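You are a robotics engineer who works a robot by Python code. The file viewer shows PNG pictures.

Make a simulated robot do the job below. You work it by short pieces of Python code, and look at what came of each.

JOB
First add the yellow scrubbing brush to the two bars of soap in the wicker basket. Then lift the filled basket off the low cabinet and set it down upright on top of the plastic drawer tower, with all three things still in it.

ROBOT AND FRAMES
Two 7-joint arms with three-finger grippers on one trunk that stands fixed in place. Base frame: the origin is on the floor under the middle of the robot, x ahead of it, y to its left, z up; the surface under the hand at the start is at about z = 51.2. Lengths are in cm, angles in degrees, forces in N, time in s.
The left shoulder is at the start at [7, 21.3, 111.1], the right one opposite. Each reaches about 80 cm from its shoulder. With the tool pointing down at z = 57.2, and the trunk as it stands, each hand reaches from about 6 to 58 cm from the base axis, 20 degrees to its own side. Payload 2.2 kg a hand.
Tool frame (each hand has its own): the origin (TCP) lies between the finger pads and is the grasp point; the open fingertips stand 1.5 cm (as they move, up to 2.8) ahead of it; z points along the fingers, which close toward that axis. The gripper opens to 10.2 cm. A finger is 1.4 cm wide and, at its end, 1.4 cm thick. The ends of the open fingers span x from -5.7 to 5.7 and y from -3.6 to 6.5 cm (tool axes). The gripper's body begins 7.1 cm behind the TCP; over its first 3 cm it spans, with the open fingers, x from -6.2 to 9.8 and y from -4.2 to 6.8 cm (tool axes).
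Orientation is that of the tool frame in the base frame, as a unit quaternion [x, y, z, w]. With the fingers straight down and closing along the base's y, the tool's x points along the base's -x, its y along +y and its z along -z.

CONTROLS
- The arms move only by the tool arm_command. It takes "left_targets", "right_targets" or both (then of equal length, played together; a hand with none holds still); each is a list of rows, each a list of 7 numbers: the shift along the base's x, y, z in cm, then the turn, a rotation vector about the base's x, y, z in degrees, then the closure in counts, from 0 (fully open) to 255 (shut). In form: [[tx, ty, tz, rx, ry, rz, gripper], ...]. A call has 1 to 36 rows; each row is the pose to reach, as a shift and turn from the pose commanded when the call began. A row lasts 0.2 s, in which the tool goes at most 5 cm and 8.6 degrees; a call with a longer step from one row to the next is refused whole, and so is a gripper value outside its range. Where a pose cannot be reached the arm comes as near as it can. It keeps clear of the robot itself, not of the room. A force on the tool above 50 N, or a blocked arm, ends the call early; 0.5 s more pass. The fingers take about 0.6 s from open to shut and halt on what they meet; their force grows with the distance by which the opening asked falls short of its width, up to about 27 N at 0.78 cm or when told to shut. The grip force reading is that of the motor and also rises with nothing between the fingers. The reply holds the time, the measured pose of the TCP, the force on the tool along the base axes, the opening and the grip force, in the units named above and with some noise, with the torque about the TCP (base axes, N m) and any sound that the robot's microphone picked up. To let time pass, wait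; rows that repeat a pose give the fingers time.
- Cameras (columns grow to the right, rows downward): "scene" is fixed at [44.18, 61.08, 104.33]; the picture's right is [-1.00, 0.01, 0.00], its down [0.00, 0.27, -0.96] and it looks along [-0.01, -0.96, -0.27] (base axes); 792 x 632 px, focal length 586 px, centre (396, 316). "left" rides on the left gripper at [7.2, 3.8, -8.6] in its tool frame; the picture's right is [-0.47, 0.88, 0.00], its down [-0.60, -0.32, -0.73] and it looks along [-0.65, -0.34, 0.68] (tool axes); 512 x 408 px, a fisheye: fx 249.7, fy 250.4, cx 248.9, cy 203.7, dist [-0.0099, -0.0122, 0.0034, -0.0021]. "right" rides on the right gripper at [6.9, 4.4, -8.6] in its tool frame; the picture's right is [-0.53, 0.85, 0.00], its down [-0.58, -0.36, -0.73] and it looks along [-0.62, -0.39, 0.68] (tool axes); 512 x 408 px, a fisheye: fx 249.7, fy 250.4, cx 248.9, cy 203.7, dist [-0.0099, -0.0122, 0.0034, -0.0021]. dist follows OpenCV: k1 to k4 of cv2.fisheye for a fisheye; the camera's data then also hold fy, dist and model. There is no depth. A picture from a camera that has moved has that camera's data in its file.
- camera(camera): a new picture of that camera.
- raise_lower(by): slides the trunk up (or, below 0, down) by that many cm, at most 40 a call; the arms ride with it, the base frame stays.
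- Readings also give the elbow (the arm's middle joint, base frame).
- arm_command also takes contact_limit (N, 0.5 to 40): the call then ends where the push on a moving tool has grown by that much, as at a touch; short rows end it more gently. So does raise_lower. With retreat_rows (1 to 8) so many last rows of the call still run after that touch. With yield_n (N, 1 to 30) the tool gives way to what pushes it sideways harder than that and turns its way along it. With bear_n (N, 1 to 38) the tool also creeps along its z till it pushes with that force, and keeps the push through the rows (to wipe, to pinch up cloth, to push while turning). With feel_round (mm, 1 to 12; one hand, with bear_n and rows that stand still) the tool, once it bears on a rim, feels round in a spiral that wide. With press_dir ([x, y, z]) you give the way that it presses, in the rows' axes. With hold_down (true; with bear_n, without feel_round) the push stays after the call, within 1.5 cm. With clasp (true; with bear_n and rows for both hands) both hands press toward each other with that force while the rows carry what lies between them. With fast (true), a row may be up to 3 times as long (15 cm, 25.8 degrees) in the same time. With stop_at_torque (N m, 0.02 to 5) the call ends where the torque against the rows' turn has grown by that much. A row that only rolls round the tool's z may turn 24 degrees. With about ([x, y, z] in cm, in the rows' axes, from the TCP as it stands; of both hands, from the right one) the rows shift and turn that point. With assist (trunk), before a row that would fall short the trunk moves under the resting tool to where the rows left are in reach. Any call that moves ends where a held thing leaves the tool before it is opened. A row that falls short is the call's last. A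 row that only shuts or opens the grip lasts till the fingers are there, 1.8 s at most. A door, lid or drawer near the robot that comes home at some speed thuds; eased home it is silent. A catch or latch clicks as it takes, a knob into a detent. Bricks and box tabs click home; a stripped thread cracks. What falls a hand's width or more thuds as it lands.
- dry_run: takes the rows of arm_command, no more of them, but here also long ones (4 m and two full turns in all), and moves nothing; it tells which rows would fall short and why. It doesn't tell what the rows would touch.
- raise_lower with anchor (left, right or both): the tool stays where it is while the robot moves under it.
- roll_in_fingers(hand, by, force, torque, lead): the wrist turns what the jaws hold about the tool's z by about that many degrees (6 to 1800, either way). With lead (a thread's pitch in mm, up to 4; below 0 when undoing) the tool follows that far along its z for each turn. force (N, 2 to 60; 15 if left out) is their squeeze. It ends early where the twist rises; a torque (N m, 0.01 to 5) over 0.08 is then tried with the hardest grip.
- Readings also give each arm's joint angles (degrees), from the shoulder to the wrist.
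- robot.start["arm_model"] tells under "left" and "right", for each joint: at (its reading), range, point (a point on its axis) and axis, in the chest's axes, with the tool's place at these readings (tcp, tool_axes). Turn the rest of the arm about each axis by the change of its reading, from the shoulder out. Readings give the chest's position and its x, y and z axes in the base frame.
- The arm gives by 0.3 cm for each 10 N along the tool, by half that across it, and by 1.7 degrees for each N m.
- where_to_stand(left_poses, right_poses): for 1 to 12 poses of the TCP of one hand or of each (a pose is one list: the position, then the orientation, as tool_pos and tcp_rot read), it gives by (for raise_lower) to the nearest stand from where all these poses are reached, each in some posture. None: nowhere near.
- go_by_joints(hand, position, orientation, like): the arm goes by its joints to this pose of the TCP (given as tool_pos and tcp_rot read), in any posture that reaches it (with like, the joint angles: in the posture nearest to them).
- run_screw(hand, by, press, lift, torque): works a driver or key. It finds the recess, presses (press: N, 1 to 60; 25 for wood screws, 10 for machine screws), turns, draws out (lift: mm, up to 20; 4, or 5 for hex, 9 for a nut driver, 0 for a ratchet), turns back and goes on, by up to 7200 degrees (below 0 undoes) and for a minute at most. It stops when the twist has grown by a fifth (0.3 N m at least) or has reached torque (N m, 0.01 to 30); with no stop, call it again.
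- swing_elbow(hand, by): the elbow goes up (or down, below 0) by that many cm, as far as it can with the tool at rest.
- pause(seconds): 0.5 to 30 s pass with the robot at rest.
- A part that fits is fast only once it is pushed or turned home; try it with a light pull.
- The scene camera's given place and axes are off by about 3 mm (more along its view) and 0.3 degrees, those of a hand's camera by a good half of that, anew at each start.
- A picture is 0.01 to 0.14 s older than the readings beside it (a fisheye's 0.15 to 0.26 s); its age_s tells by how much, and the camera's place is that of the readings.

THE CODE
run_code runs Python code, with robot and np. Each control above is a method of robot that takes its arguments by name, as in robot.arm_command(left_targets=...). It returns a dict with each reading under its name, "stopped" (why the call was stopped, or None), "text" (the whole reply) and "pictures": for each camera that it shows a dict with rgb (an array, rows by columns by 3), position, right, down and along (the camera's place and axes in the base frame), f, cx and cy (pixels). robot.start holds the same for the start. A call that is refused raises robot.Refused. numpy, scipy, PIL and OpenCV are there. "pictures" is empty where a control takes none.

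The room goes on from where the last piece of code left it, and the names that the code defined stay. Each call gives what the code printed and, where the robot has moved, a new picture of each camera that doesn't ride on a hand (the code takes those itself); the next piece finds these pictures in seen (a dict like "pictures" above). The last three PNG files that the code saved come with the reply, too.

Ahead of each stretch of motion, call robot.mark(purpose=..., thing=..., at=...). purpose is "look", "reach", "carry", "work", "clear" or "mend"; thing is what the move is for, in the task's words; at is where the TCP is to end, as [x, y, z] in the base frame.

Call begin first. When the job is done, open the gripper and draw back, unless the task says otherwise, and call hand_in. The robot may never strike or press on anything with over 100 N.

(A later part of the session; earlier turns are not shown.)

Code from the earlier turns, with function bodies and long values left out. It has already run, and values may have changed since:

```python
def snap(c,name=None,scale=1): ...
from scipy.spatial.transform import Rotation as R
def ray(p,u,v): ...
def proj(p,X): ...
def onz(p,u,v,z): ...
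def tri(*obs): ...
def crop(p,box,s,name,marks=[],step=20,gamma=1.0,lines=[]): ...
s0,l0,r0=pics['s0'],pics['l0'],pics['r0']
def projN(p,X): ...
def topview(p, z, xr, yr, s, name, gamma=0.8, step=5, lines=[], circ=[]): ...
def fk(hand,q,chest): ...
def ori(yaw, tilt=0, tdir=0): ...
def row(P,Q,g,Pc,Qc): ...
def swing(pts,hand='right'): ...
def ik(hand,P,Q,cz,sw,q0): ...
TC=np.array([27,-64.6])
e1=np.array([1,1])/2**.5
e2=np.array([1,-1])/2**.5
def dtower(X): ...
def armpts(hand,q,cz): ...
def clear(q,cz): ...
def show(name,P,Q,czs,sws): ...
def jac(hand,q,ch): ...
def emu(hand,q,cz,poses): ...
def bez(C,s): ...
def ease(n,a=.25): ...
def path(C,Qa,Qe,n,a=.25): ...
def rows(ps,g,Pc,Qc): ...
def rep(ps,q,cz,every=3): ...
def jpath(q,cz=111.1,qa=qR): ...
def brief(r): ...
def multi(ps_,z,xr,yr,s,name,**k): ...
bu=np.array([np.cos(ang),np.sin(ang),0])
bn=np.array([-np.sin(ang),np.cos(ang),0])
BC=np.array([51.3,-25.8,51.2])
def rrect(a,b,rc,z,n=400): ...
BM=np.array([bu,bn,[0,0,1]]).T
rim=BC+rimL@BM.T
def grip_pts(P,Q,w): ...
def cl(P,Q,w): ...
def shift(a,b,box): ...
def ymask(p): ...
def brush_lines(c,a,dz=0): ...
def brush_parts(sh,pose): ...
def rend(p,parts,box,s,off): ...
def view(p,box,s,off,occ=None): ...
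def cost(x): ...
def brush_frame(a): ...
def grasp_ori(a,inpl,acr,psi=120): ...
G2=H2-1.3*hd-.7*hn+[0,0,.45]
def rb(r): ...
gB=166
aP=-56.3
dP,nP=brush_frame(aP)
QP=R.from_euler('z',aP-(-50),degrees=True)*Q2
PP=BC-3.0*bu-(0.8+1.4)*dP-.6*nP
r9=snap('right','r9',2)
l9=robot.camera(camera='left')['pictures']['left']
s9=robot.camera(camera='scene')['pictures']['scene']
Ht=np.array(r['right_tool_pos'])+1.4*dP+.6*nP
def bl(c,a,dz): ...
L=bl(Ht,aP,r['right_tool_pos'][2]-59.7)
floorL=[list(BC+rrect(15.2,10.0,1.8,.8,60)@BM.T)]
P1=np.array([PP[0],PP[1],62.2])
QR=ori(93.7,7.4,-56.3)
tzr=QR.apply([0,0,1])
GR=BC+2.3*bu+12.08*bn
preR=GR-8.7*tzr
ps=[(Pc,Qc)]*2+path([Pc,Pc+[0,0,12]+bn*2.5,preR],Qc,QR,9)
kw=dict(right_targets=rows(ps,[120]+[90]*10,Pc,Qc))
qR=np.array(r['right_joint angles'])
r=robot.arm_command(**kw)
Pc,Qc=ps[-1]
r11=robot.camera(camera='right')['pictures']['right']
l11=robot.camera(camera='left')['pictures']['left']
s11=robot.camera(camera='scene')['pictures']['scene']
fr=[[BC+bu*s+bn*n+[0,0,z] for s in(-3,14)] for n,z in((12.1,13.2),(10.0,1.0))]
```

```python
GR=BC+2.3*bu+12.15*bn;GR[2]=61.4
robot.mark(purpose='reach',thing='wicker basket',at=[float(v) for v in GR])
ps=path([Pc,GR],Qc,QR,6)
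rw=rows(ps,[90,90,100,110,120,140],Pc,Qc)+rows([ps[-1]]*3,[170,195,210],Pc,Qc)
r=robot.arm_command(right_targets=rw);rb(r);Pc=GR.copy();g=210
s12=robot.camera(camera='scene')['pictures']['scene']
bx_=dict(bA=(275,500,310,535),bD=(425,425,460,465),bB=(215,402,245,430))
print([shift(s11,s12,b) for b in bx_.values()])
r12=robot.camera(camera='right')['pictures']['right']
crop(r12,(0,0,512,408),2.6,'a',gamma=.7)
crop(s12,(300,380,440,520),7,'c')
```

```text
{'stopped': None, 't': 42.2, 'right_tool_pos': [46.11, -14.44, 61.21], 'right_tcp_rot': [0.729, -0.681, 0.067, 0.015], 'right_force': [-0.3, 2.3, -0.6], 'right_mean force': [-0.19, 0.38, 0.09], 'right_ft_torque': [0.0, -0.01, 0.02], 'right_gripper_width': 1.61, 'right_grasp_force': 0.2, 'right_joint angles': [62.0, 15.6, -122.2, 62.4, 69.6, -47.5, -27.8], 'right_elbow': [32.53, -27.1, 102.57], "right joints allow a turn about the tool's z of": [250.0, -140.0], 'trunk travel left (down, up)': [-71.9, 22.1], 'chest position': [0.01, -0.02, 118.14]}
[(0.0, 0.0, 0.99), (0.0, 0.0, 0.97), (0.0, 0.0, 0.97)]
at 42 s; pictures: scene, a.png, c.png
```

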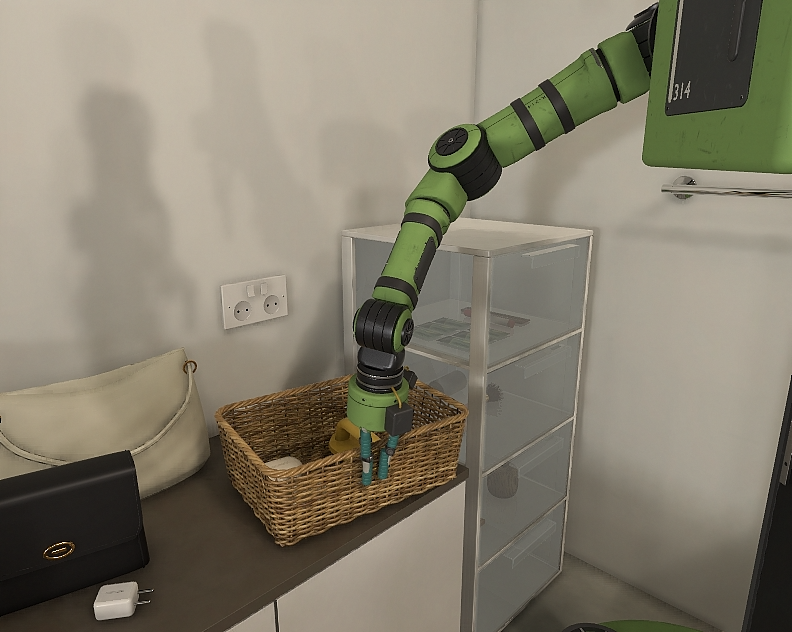

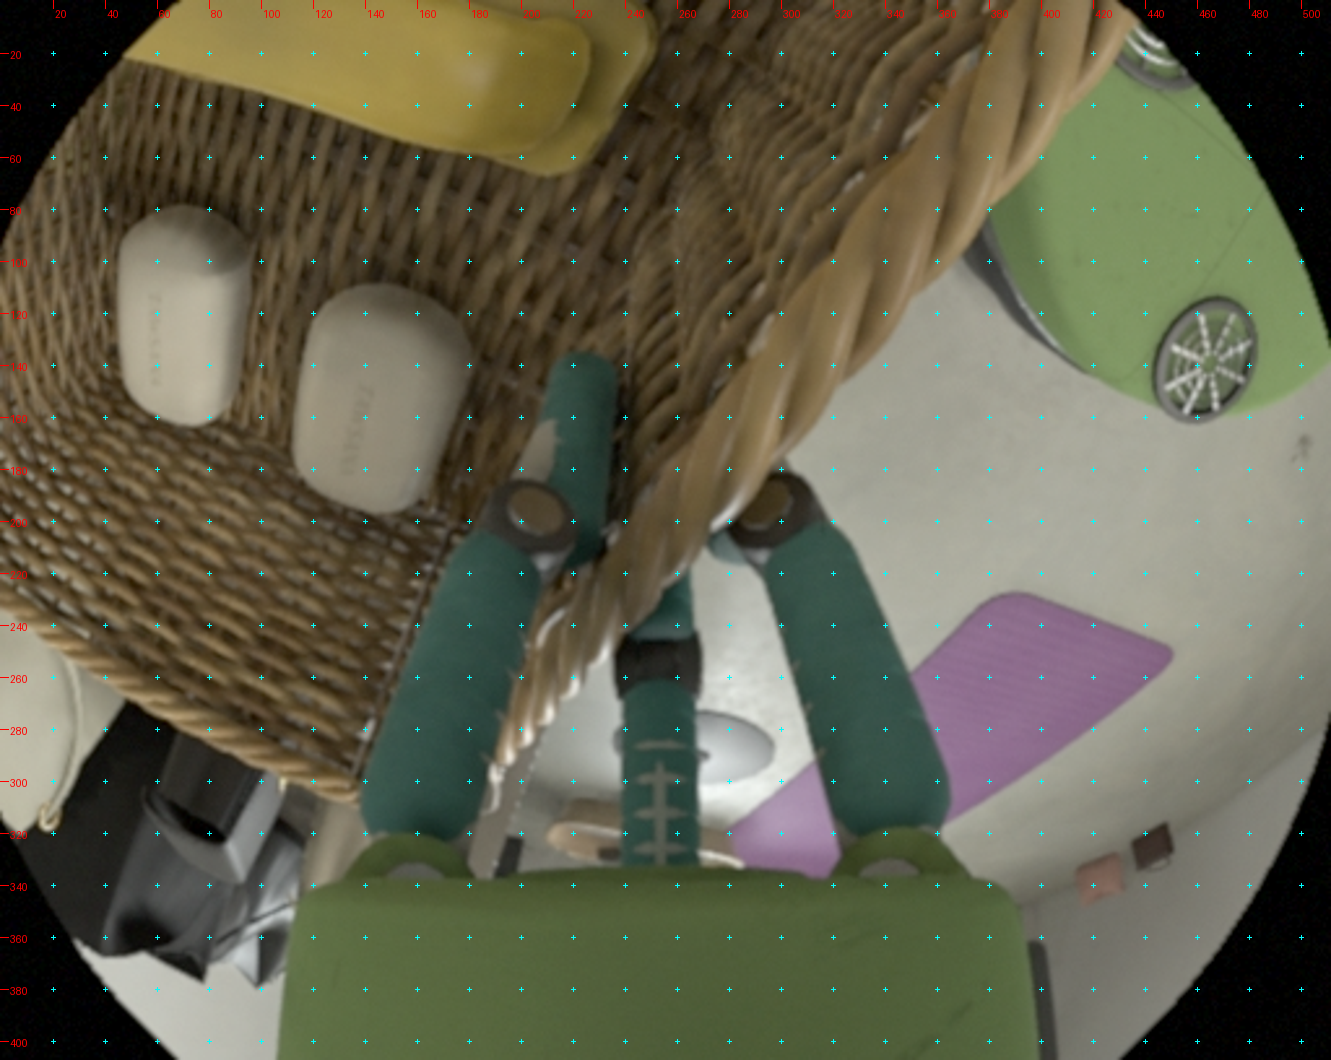

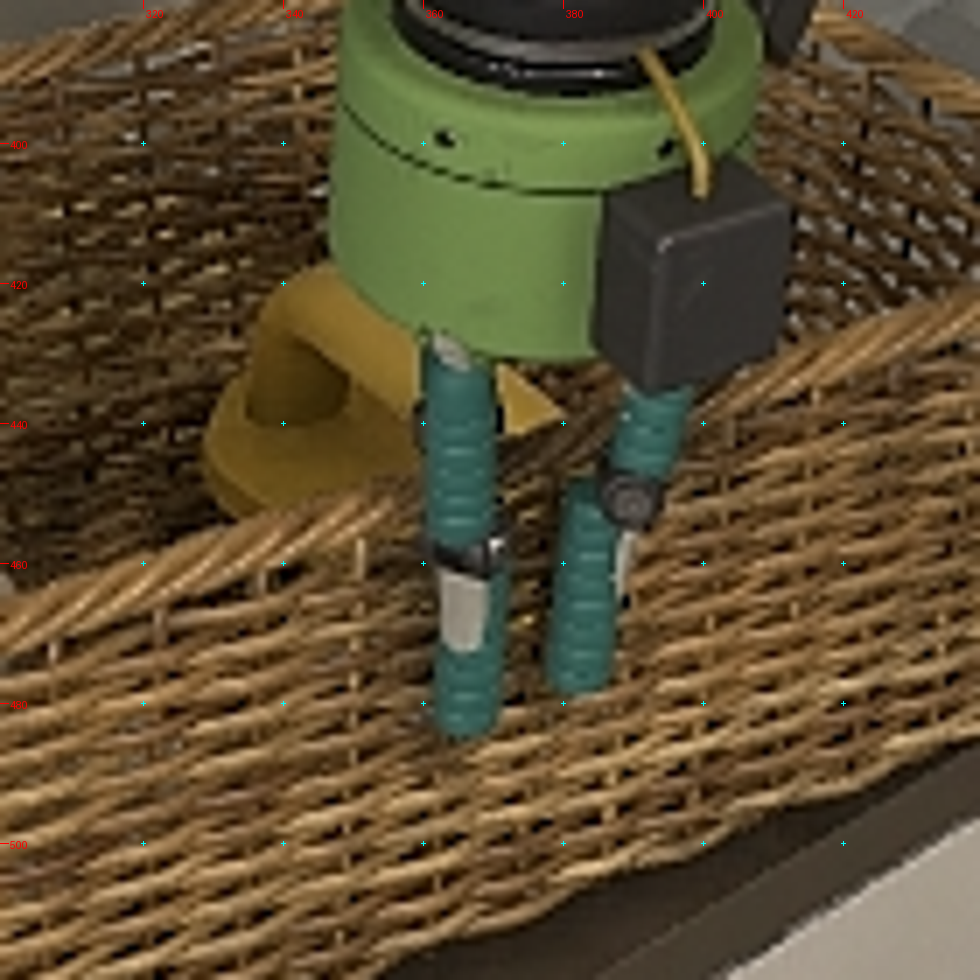

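```python
for g in (219,255):
    r=robot.arm_command(right_targets=[[0,0,0,0,0,0,g]])
    s13=robot.camera(camera='scene')['pictures']['scene'];shs=[shift(s11,s13,b) for b in bx_.values()]
    print(g,r['t'],r['right_gripper_width'],r['right_grasp_force'],r['right_force'],r['right_ft_torque'],r['right_tool_pos'],shs)
    if max(abs(a)+abs(b) for a,b,c in shs)>5: break
r13=robot.camera(camera='right')['pictures']['right']
crop(r13,(0,0,512,408),2.6,'a',gamma=.7)
crop(s13,(200,340,480,560),4,'c',lines=[list(rim[::4])])
```

```text
219 42.8 1.32 3.4 [0.9, 0.3, -0.1] [0.0, -0.01, 0.03] [46.1, -14.4, 61.2] [(0.0, 0.0, 0.94), (0.0, 0.0, 0.9), (0.0, 0.0, 0.93)]
255 43.6 1.24 27.3 [-1.9, 0.0, 0.2] [0.02, 0.04, 0.0] [46.12, -14.39, 61.2] [(0.0, 0.0, 0.95), (0.0, 0.0, 0.91), (0.0, 0.0, 0.96)]
at 44 s; pictures: scene, a.png, c.png
```

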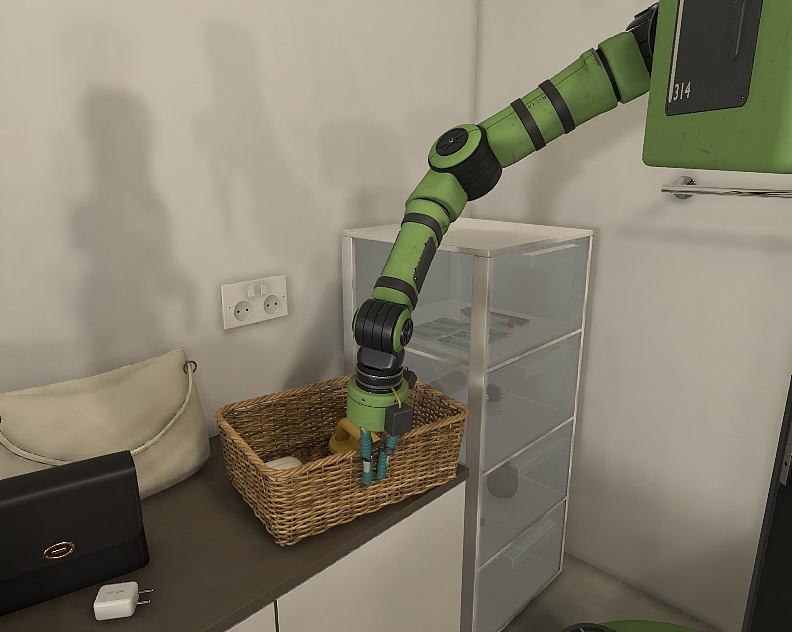

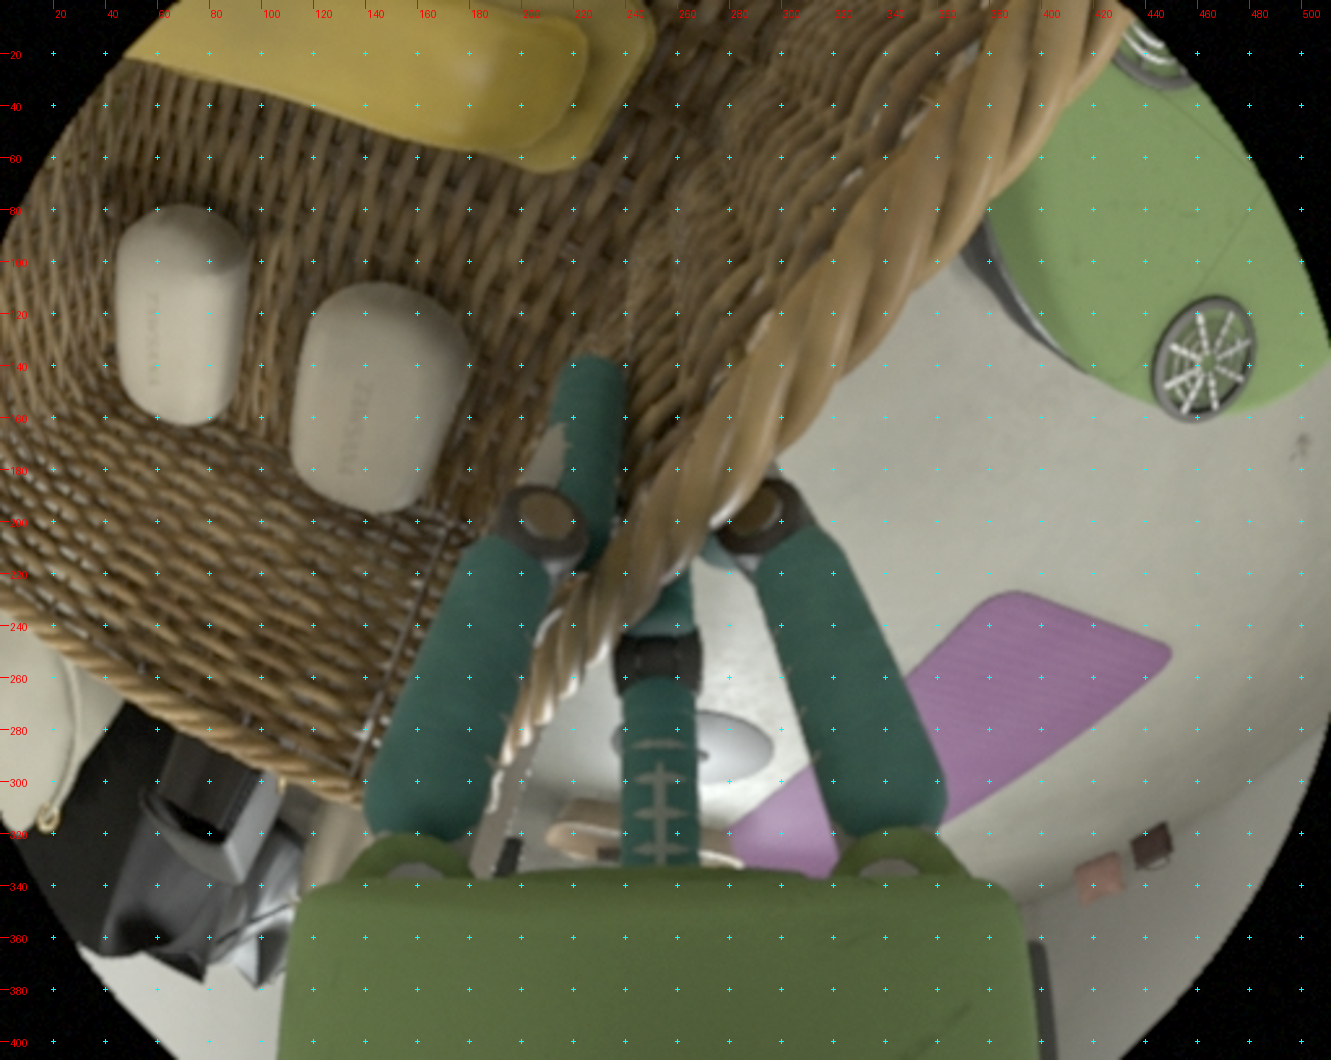

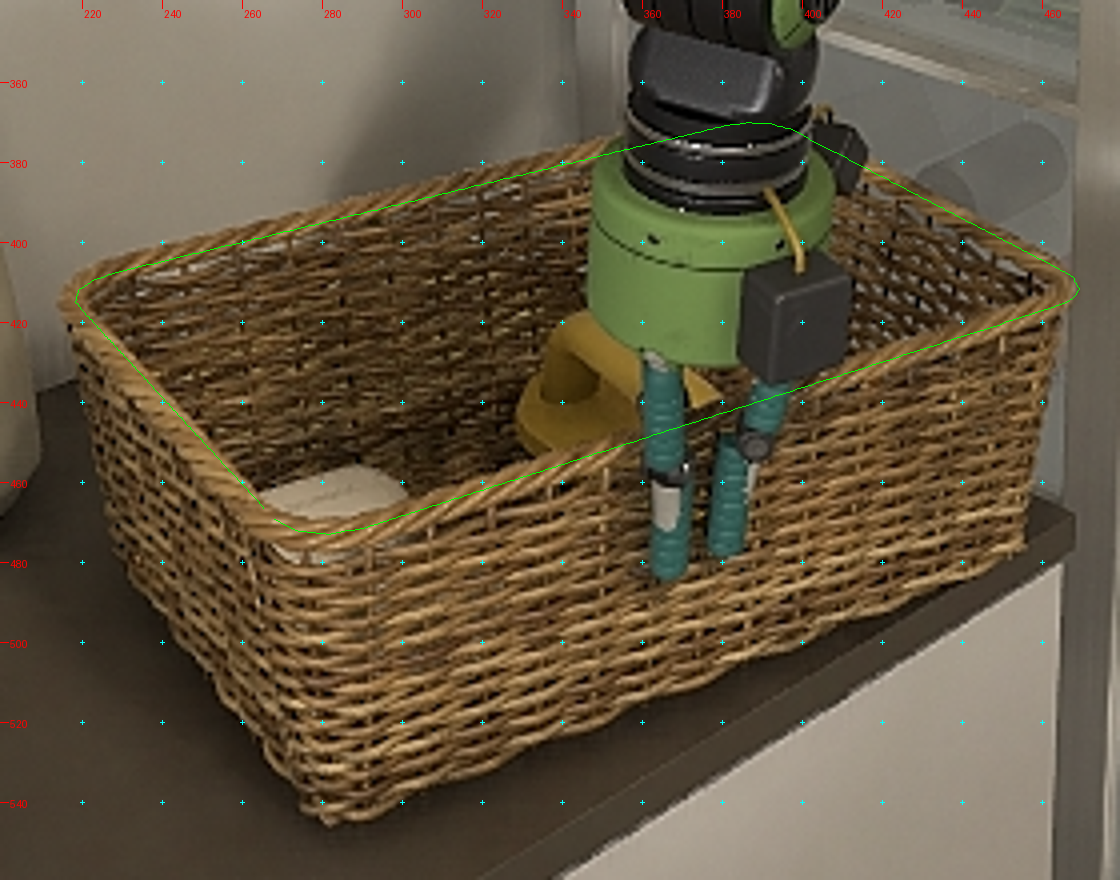

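```python
robot.mark(purpose='carry',thing='wicker basket',at=[20.0,-54.4,98.8])
Ql=R.from_rotvec(-bu*np.radians(2))*QR
print(Ql.apply([0,0,1])@bn,QR.apply([0,0,1])@bn)
ps=path([Pc,Pc+[0,0,4]],Qc,Ql,6)
r=robot.arm_command(right_targets=rows(ps,255,Pc,Qc));rb(r)
if r['stopped'] is None: Pc,Qc=ps[-1]
r14=robot.camera(camera='right')['pictures']['right'];s14=robot.camera(camera='scene')['pictures']['scene']
crop(r14,(0,0,512,408),2.6,'a',gamma=.7)
crop(s14,(200,320,480,560),4,'c',lines=[list(rim[::4]+[0,0,4])])
```

```text
-0.1633259622416223 -0.12879559657756282
{'stopped': None, 't': 45.9, 'right_tool_pos': [46.31, -14.5, 65.1], 'right_tcp_rot': [0.726, -0.683, 0.074, 0.018], 'right_force': [-0.1, -0.3, -7.9], 'right_ft_torque': [0.77, 0.52, 0.01], 'right_gripper_width': 1.24, 'right_grasp_force': 26.6, 'right_joint angles': [67.6, 19.2, -121.8, 73.2, 67.1, -52.9, -22.0], 'right_elbow': [33.39, -28.91, 105.68], "right joints allow a turn about the tool's z of": [250.0, -150.0], 'trunk travel left (down, up)': [-71.9, 22.1], 'chest position': [0.16, -0.11, 118.03]}
at 46 s; pictures: scene, a.png, c.png
```

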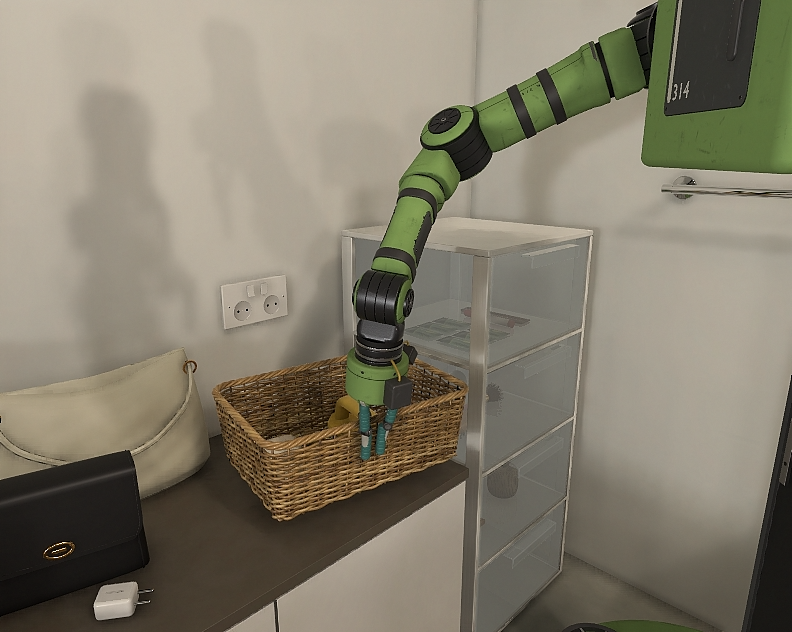

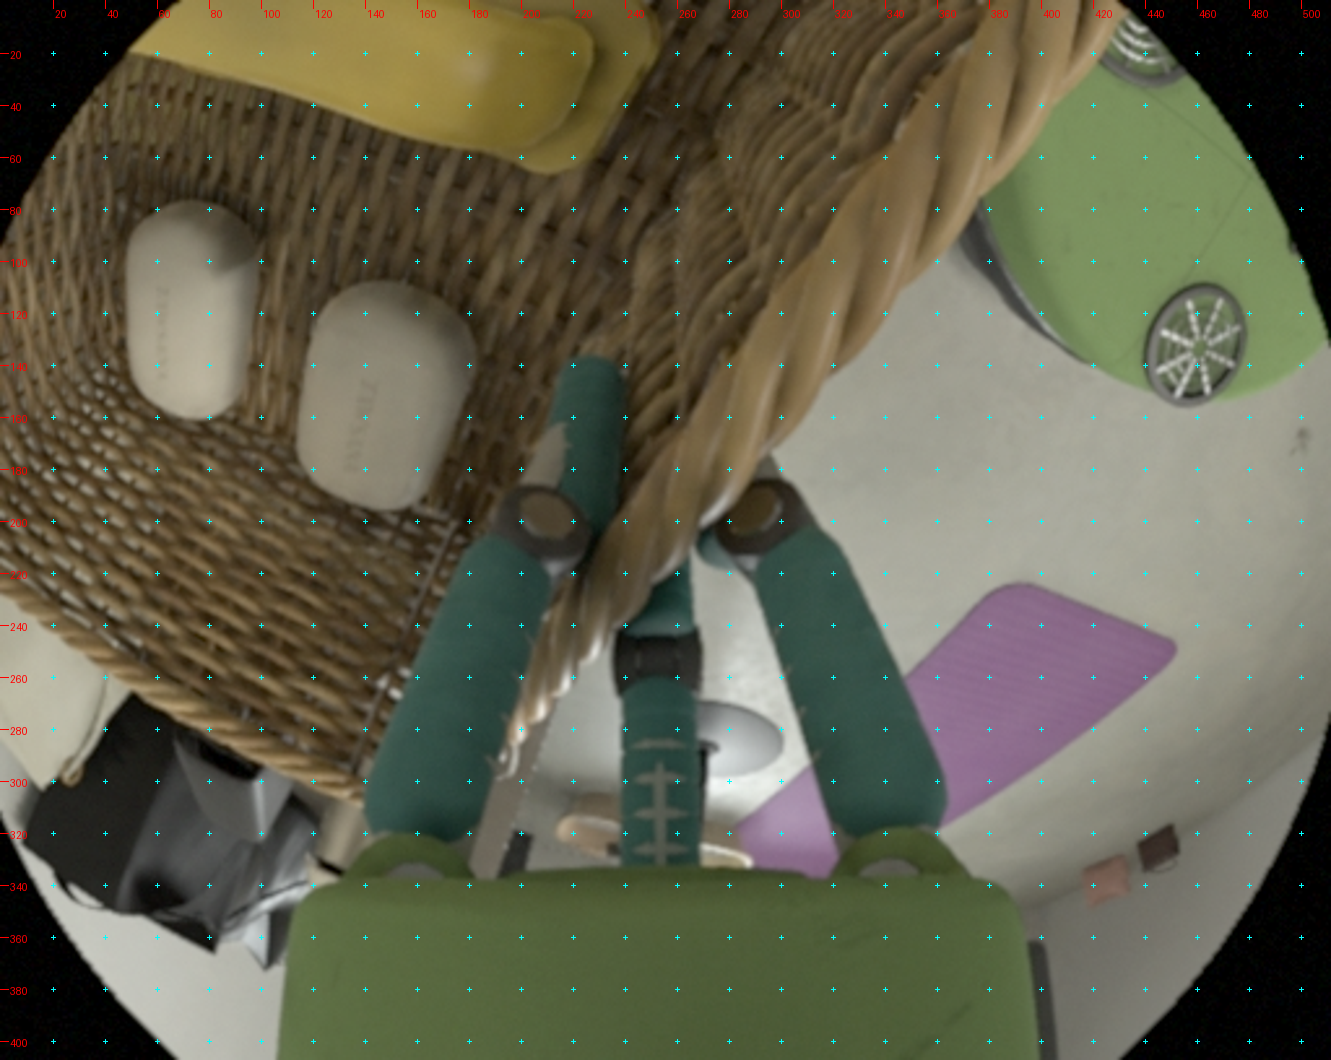

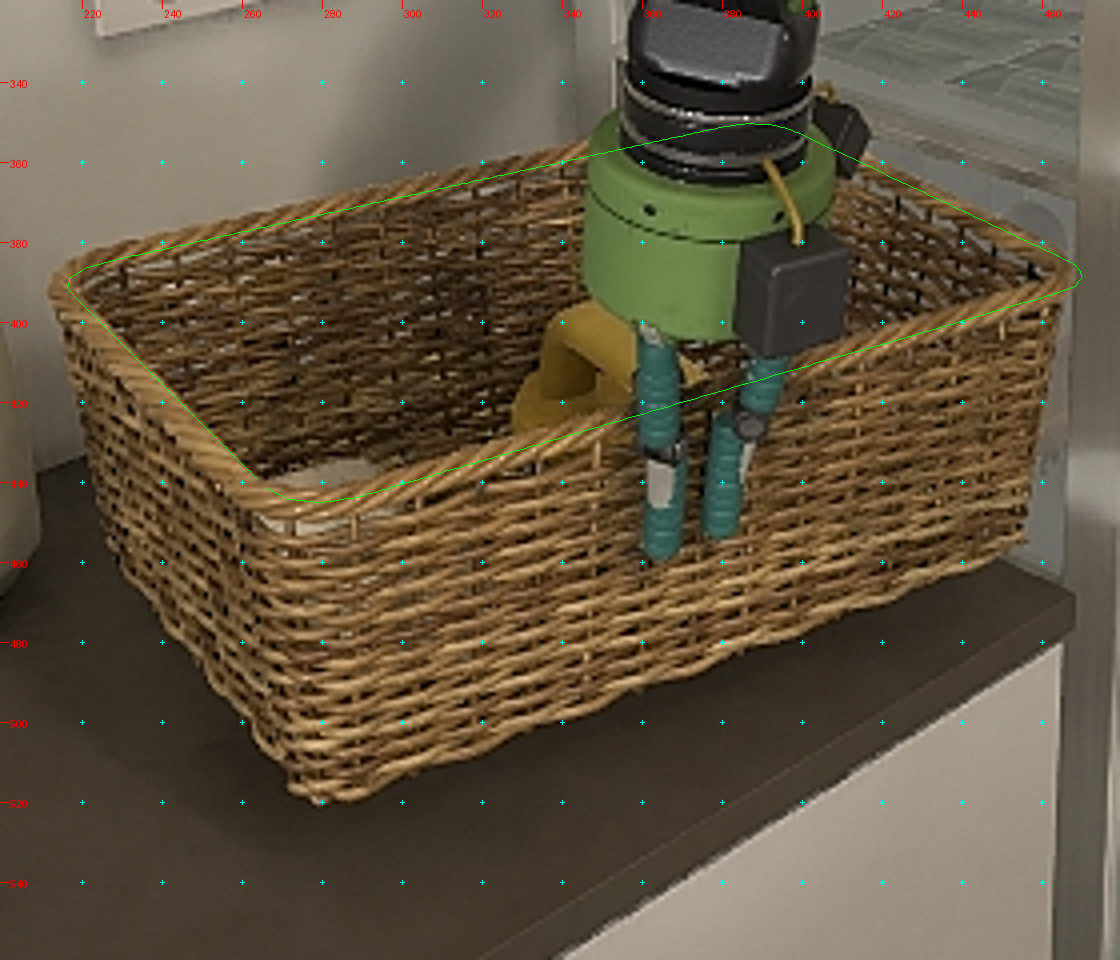

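```python
o,d=ray(s0,471,200);t=(119-(o[0]-o[1]))/(d[0]-d[1]);cn=o+t*d;print('room corner',cn,cn[0]+cn[1])
qR=np.array(r['right_joint angles']);qL=np.array(r['left_joint angles'])
QT=R.from_euler('z',11.3,degrees=True)*Ql
TCb=np.array([26.6,-64.2,0])
PT=TCb+2.3*np.array([.7071,.7071,0])+12.15*np.array([-.7071,.7071,0]);PT[2]=61.4+37.4
bpts=np.vstack([BC+rrect(17.8,12.8,2.8,13.2,100)@BM.T,BC+rrect(16.0,10.9,1.5,0,200)@BM.T,BC+rrect(16.9,11.8,2,6,100)@BM.T])
bloc=Ql.inv().apply(bpts-GR)
def spline_path(K,Qa,Qe,n,a=.2,r0=0.,r1=1.):
    from scipy.interpolate import BSpline
    K=np.array(K,float);k=2;m=len(K);kn=np.r_[[0]*k,np.linspace(0,1,m-k+1),[1]*k];sp=BSpline(kn,K,k)
    ss=np.linspace(0,1,600);L=np.r_[0,np.cumsum(np.linalg.norm(np.diff(sp(ss),axis=0),axis=1))]
    rv=(Qe*Qa.inv()).as_rotvec()
    sm=lambda u:(lambda w:w*w*(3-2*w))(np.clip((u-r0)/(r1-r0),0,1))
    return [(sp(np.interp(u*L[-1],L,ss)),R.from_rotvec(rv*sm(u))*Qa) for u in ease(n,a)]
for up in (0,21):
    S=Pc+[0,0,up]
    K=[S,[Pc[0],Pc[1],99],[Pc[0]-.8,Pc[1]-1.5,104.5],[42,-26,104.5],[34,-40,104.5],[PT[0]+1,PT[1]+1,104],[PT[0],PT[1],101.3]]
    ps=spline_path(K,Ql,QT,30,r0=.35,r1=.85)
    print(up,'min clearance',min(dtower(P+Q.apply(bloc)).min() for P,Q in ps[:-3]).round(1),'wall',min((119-(lambda X:X[:,0]-X[:,1])(P+Q.apply(bloc)).max())/1.414 for P,Q in ps).round(1))
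    rep(ps,qR,118.1+up)
    print(robot.dry_run(right_targets=rows(ps,255,S,Qc))['text'])
```

```text
room corner [ 22.13151962 -96.86848038  92.60627117] -74.73696075067217
0 min clearance 4.1 wall 7.0
   0 [ 46. -14.  66.] [  68.   19. -122.   74.   67.  -54.  -22.] elb [ 34. -29. 106.] sw 21.0 [14.2, 30.7] 0.0
   3 [ 46. -14.  70.] [  74.   23. -121.   83.   68.  -58.  -19.] elb [ 34. -31. 109.] sw 21.0 [16.1, 30.7] 0.0
   6 [ 46. -14.  80.] [  86.   29. -118.   98.   73.  -67.  -18.] elb [ 34. -34. 115.] sw 19.0 [19.2, 28.8] 0.0
   9 [ 46. -15.  90.] [  98.   33. -113.  107.   84.  -76.  -20.] elb [ 34. -36. 121.] sw 17.0 [22.2, 22.1] 0.0
   12 [ 46. -15. 101.] [ 109.   36. -106.  109.   96.  -86.  -24.] elb [ 32. -37. 126.] sw 15.0 [26.8, 18.9] 0.01
   15 [ 43. -24. 104.] [ 116.   54. -106.  119.   97.  -91.  -35.] elb [ 25. -44. 126.] sw 9.0 [20.8, 26.9] 0.01
   18 [ 38. -33. 104.] [ 120.   77. -107.  127.   93.  -97.  -52.] elb [ 16. -50. 122.] sw -0.0 [14.6, 30.7] 0.01
   21 [ 32. -42. 104.] [ 124.   99. -104.  131.   89. -106.  -74.] elb [  6. -52. 116.] sw -14.0 [13.3, 30.7] 0.01
   24 [ 24. -49. 104.] [ 125.  118.  -96.  129.   85. -114.  -96.] elb [ -2. -49. 111.] sw -27.0 [12.9, 30.7] 0.0
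   27 [ 20. -53. 102.] [ 124.  127.  -94.  125.   80. -114. -111.] elb [ -6. -47. 109.] sw -30.0 [11.1, 30.7] 0.0
   29 [ 20. -54. 101.] [ 124.  129.  -94.  125.   78. -113. -113.] elb [ -7. -47. 109.] sw -30.0 [10.2, 30.7] 0.0
every row is in reach
21 min clearance 3.9 wall 6.8
   0 [ 46. -14.  87.] [  68.   19. -122.   74.   67.  -53.  -22.] elb [ 34. -29. 127.] sw 21.0 [20.8, 30.7] 0.0
   3 [ 46. -14.  90.] [  73.   22. -121.   81.   67.  -57.  -20.] elb [ 34. -30. 129.] sw 21.0 [22.2, 30.7] 0.0
   6 [ 46. -15.  97.] [  82.   27. -120.   94.   71.  -64.  -18.] elb [ 34. -33. 134.] sw 20.0 [26.0, 30.7] 0.02
   9 [ 45. -17. 104.] [  91.   36. -119.  106.   74.  -69.  -19.] elb [ 33. -37. 138.] sw 19.0 [25.9, 28.8] 0.0
   12 [ 42. -25. 105.] [  94.   51. -123.  115.   70.  -68.  -24.] elb [ 28. -43. 139.] sw 20.0 [19.9, 30.7] 0.0
   15 [ 38. -32. 105.] [  97.   67. -128.  122.   65.  -66.  -36.] elb [ 21. -48. 139.] sw 20.0 [15.1, 30.7] 0.0
   18 [ 34. -39. 104.] [ 100.   86. -131.  125.   62.  -66.  -54.] elb [ 12. -51. 138.] sw 18.0 [13.4, 30.7] 0.0
   21 [ 29. -45. 104.] [ 100.  105. -128.  125.   61.  -66.  -75.] elb [  2. -51. 136.] sw 13.0 [13.2, 30.7] 0.0
   24 [ 23. -51. 104.] [  97.  118. -124.  122.   63.  -63.  -93.] elb [ -5. -49. 136.] sw 13.0 [12.7, 30.7] 0.02
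   27 [ 20. -54. 102.] [  95.  122. -126.  117.   64.  -57. -102.] elb [ -7. -48. 136.] sw 17.0 [10.9, 30.7] 0.0
   29 [ 20. -54. 101.] [  96.  122. -127.  115.   64.  -56. -103.] elb [ -7. -48. 136.] sw 18.0 [10.2, 30.7] 0.0
every row is in reach
at 46 s; pictures: scene
```

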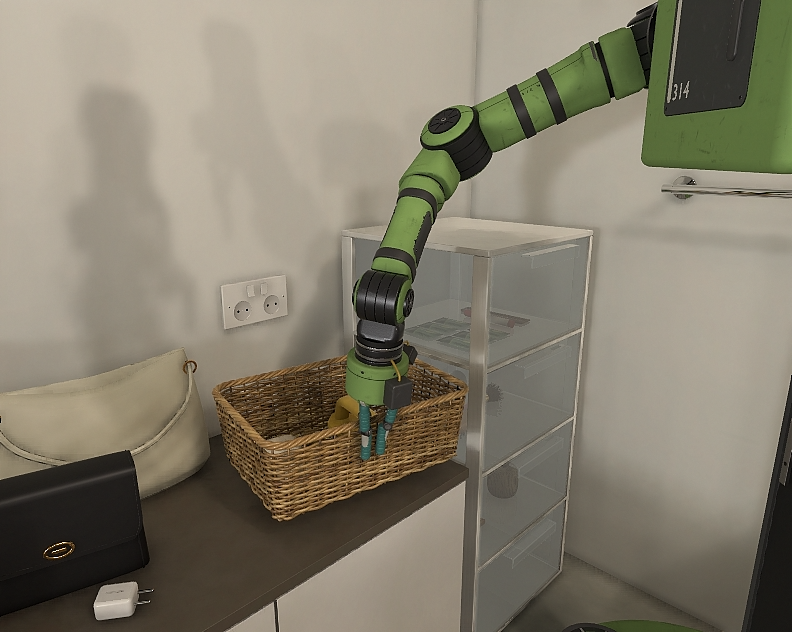

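```python
r=robot.raise_lower(by=19);rb(r);Pc=Pc+[0,0,19]
r15=robot.camera(camera='right')['pictures']['right']
hb=[(40,70,105,165),(110,105,185,200),(290,20,380,130)]
sl=[shift(r14,r15,b) for b in hb];print('slip',sl)
K=[Pc,[Pc[0],Pc[1],99.5],[Pc[0]-.8,Pc[1]-1.5,105],[42,-26,105],[34,-40,105],[PT[0]+1,PT[1]+1,104.5],[PT[0],PT[1],101.5]]
ps=spline_path(K,Ql,QT,30,r0=.3,r1=.85)
rw=rows(ps,255,Pc,Qc);t=robot.dry_run(right_targets=rw)['text'];print(t)
if r['stopped'] is None and max(abs(a)+abs(b) for a,b,c in sl)<4 and 'every' in t:
    r=robot.arm_command(right_targets=rw);rb(r)
    if r['stopped'] is None: Pc,Qc=ps[-1]
r16=robot.camera(camera='right')['pictures']['right'];s16=robot.camera(camera='scene')['pictures']['scene'];l16=robot.camera(camera='left')['pictures']['left']
print('slip',[shift(r14,r16,b) for b in hb])
tw=[[np.r_[TC+e1*a*19+e2*b*19,88.6] for a,b in((1,1),(1,-1),(-1,-1),(-1,1),(1,1))]]
B=Pc+Qc.apply(bloc)
crop(r16,(0,0,512,408),2.4,'a',gamma=.7,lines=[tw[0][:2]])
crop(s16,(320,60,620,300),4.5,'b',lines=tw+[list(B[:100]),list(B[100:300:2])])
crop(l16,(0,0,200,180),5,'c',lines=tw)
```

```text
{'stopped': None, 't': 49.1, 'right_tool_pos': [46.36, -14.55, 84.18], 'right_tcp_rot': [0.726, -0.683, 0.077, 0.018], 'right_force': [-0.1, 0.3, -7.5], 'right_ft_torque': [0.77, 0.55, -0.01], 'right_gripper_width': 1.24, 'right_grasp_force': 26.6, 'right_joint angles': [67.5, 18.8, -122.1, 73.0, 66.7, -52.9, -21.6], 'right_elbow': [33.52, -28.68, 124.63], 'trunk travel left (down, up)': [-90.9, 3.1], 'chest position': [0.12, -0.02, 137.17]}
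slip [(-0.25, 0.0, 0.94), (0.25, -0.25, 0.98), (0.0, 0.0, 0.96)]
every row is in reach
{'stopped': None, 't': 55.9, 'right_tool_pos': [19.48, -54.02, 101.1], 'right_tcp_rot': [0.792, -0.605, 0.081, 0.011], 'right_force': [0.3, -0.5, -8.5], 'right_ft_torque': [0.69, 0.6, 0.06], 'right_gripper_width': 1.24, 'right_grasp_force': 26.5, 'right_joint angles': [90.8, 123.2, -121.2, 117.5, 66.6, -56.8, -103.2], 'right_elbow': [-7.32, -47.86, 135.18], "right joints allow a turn about the tool's z of": [290.0, -70.0], 'trunk travel left (down, up)': [-90.9, 3.1], 'chest position': [0.1, -0.18, 137.2]}
slip [(-3.25, -6.75, 0.77), (0.0, -0.5, 0.95), (-0.25, 0.75, 0.76)]
at 56 s; pictures: scene, a.png, b.png, c.png
```

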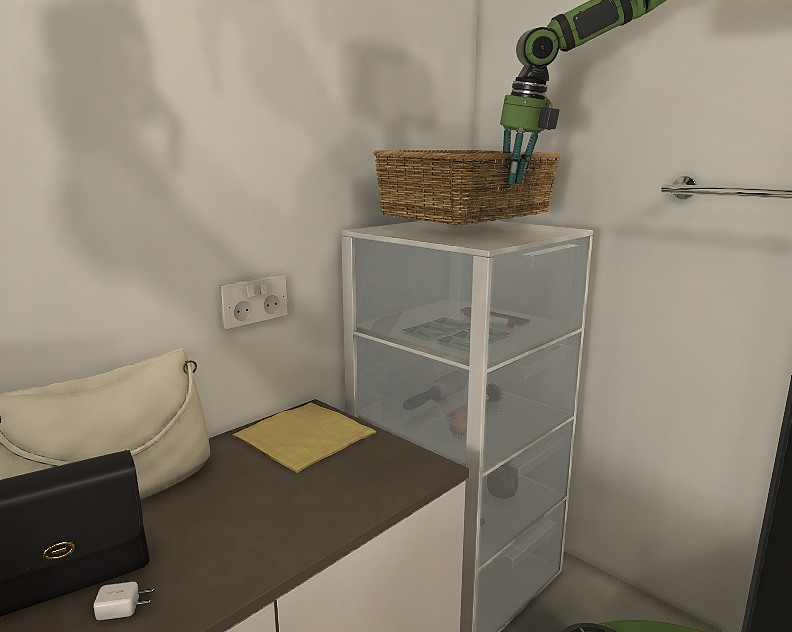

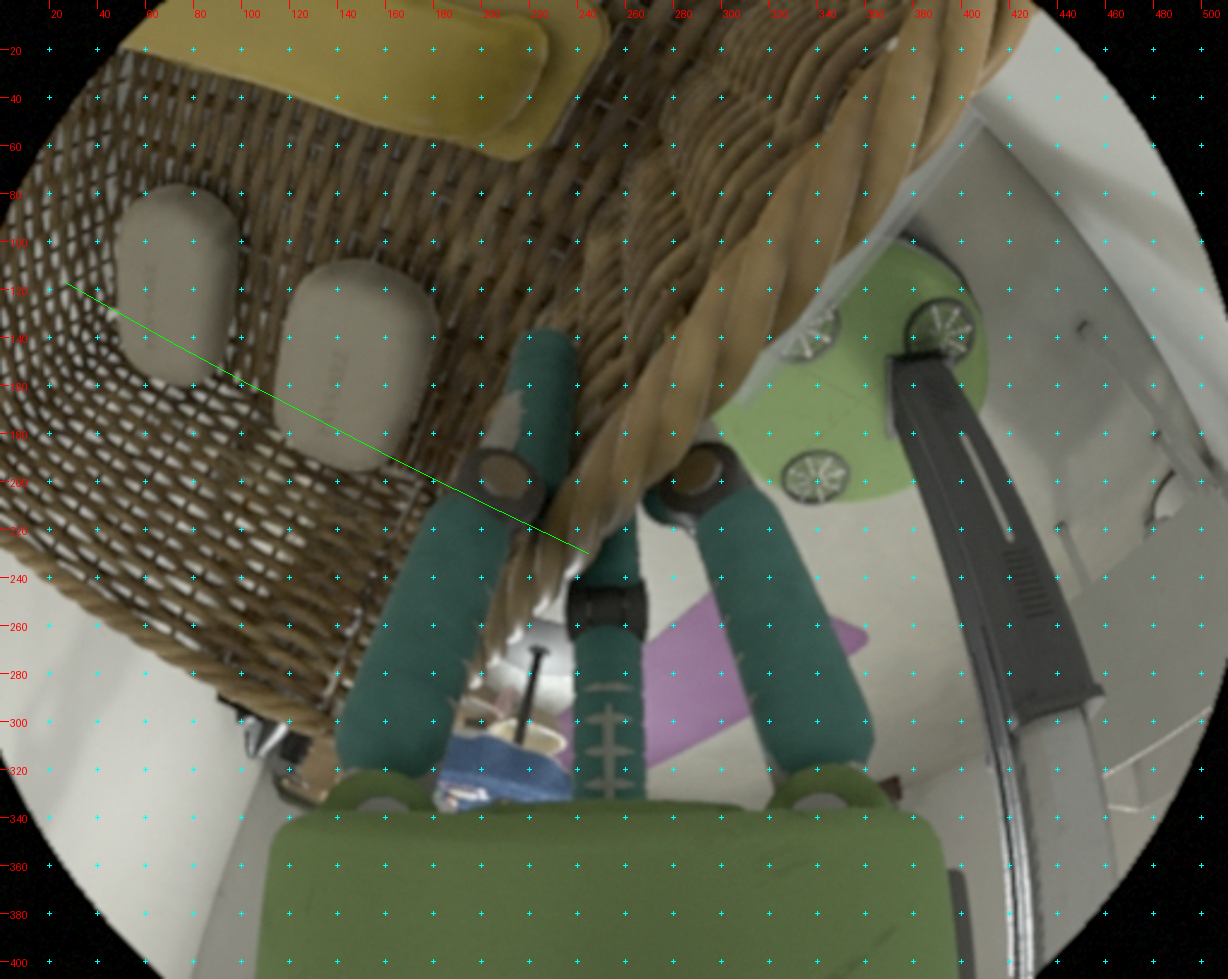

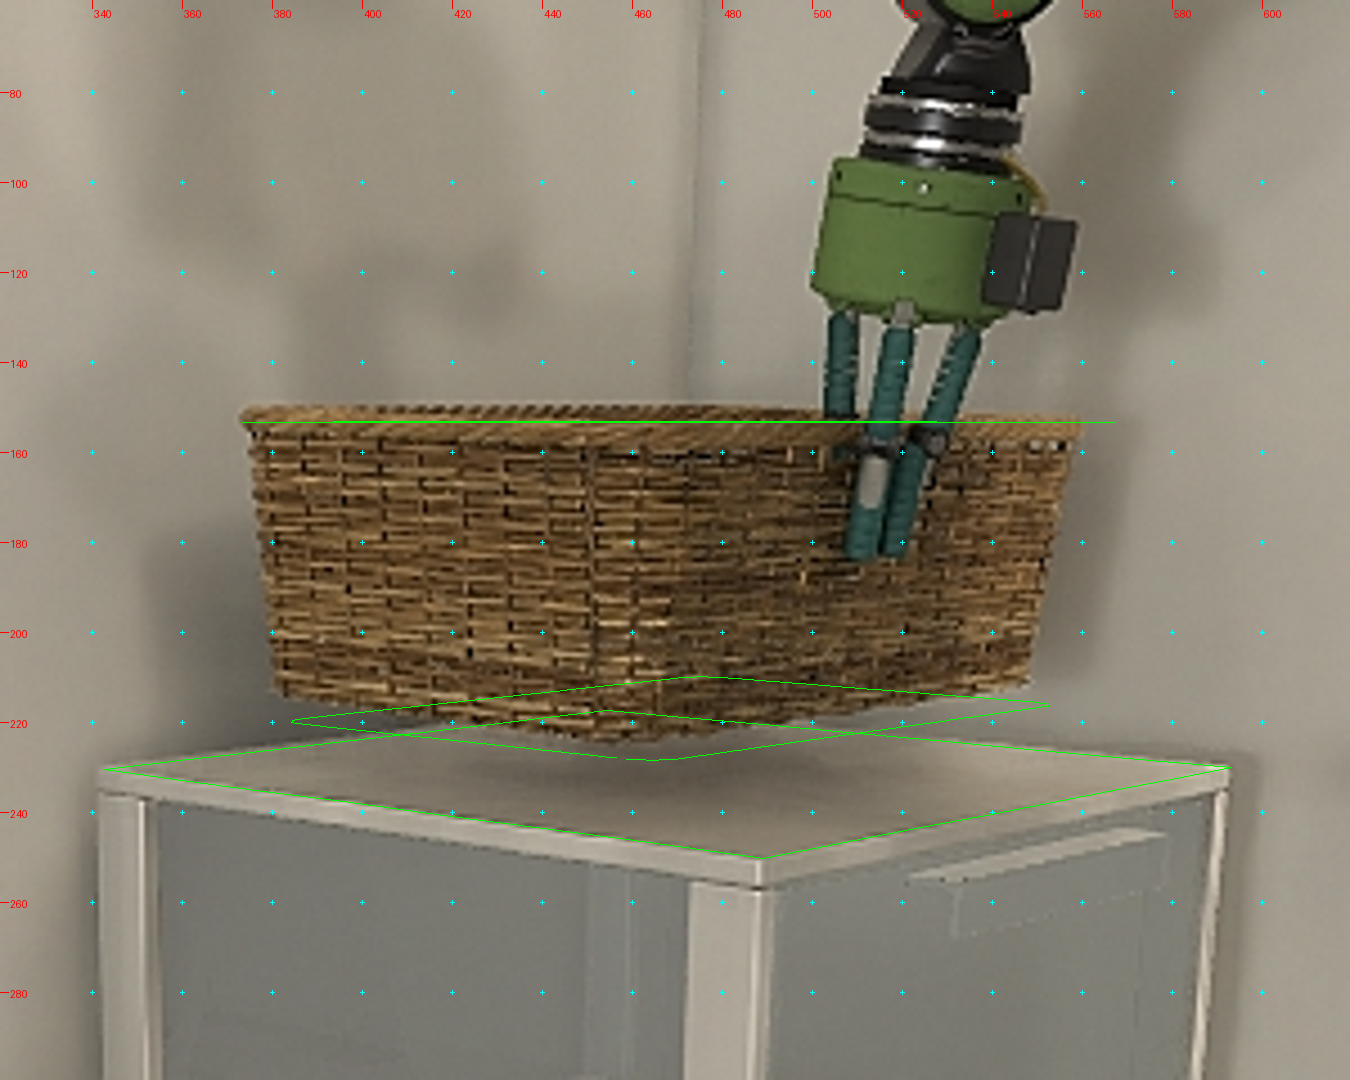

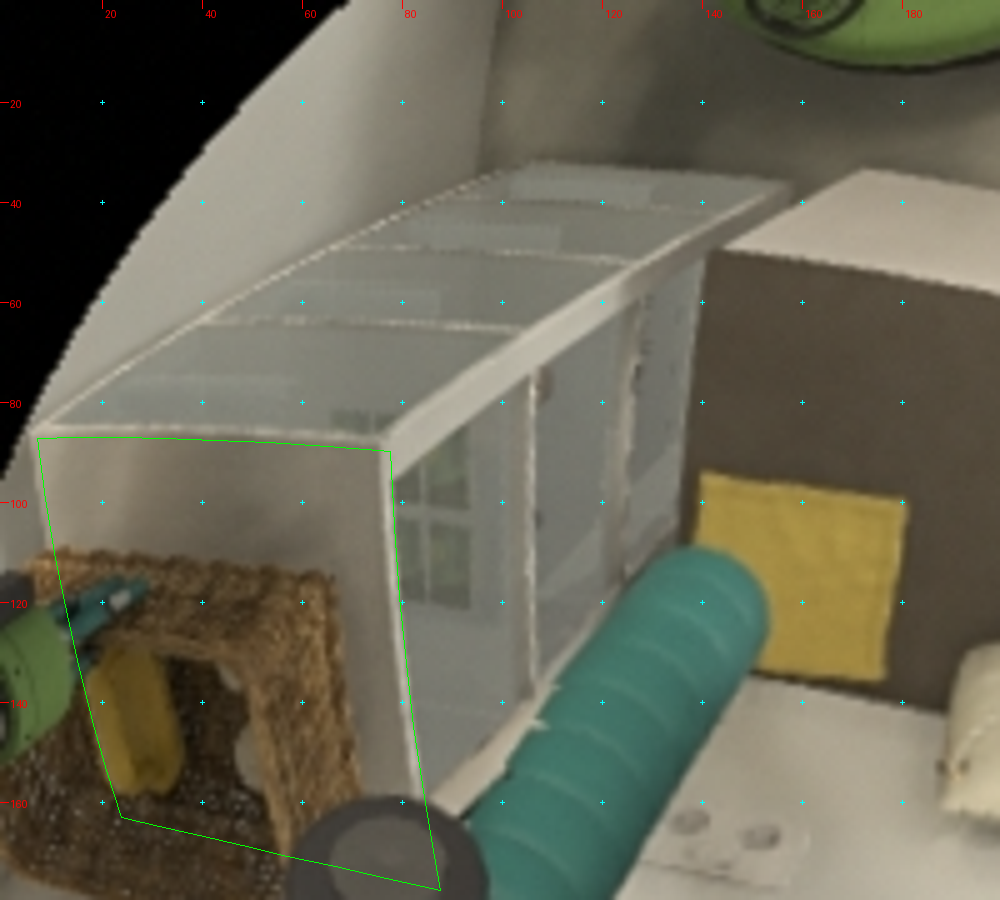

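```python
u45=np.array([.7071,.7071,0])
dzs=[.5,1,1.5,2,2.4,2.7,2.95,3.2,3.45,3.7,3.95,4.2,4.45]
rw=[[0,0,-d]+[float(v) for v in u45*1.8*min(1,(i+1)/5)]+[255] for i,d in enumerate(dzs)]
r=robot.arm_command(right_targets=rw,contact_limit=6);rb(r)
r17=robot.camera(camera='right')['pictures']['right'];s17=robot.camera(camera='scene')['pictures']['scene']
print('slip',[shift(r16,r17,b) for b in hb])
crop(s17,(320,80,620,300),4.5,'b')
```

```text
{'stopped': "stopped in row 11 (right hand): the force on the tool changed by as much as was asked; the commanded pose now lies on the row's line, as far along as the tool got", 't': 58.6, 'right_tool_pos': [19.61, -53.95, 97.98], 'right_tcp_rot': [0.792, -0.607, 0.069, 0.009], 'right_force': [0.7, 0.1, -7.7], 'right_ft_torque': [0.59, 0.62, 0.02], 'right_gripper_width': 1.24, 'right_grasp_force': 27.1, 'right_joint angles': [92.1, 118.9, -128.2, 112.8, 66.1, -51.6, -101.9], 'right_elbow': [-5.52, -48.84, 135.05], "right joints allow a turn about the tool's z of": [300.0, -70.0], 'trunk travel left (down, up)': [-90.9, 3.1], 'chest position': [0.14, -0.24, 137.17], 'stopped in row 11 (right hand)': "the force on the tool changed by as much as was asked; the commanded pose now lies on the row's line, as far along as the tool got"}
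slip [(0.0, 0.0, 0.91), (0.0, 0.0, 0.99), (0.25, -0.25, 0.94)]
at 59 s; pictures: scene, b.png
```

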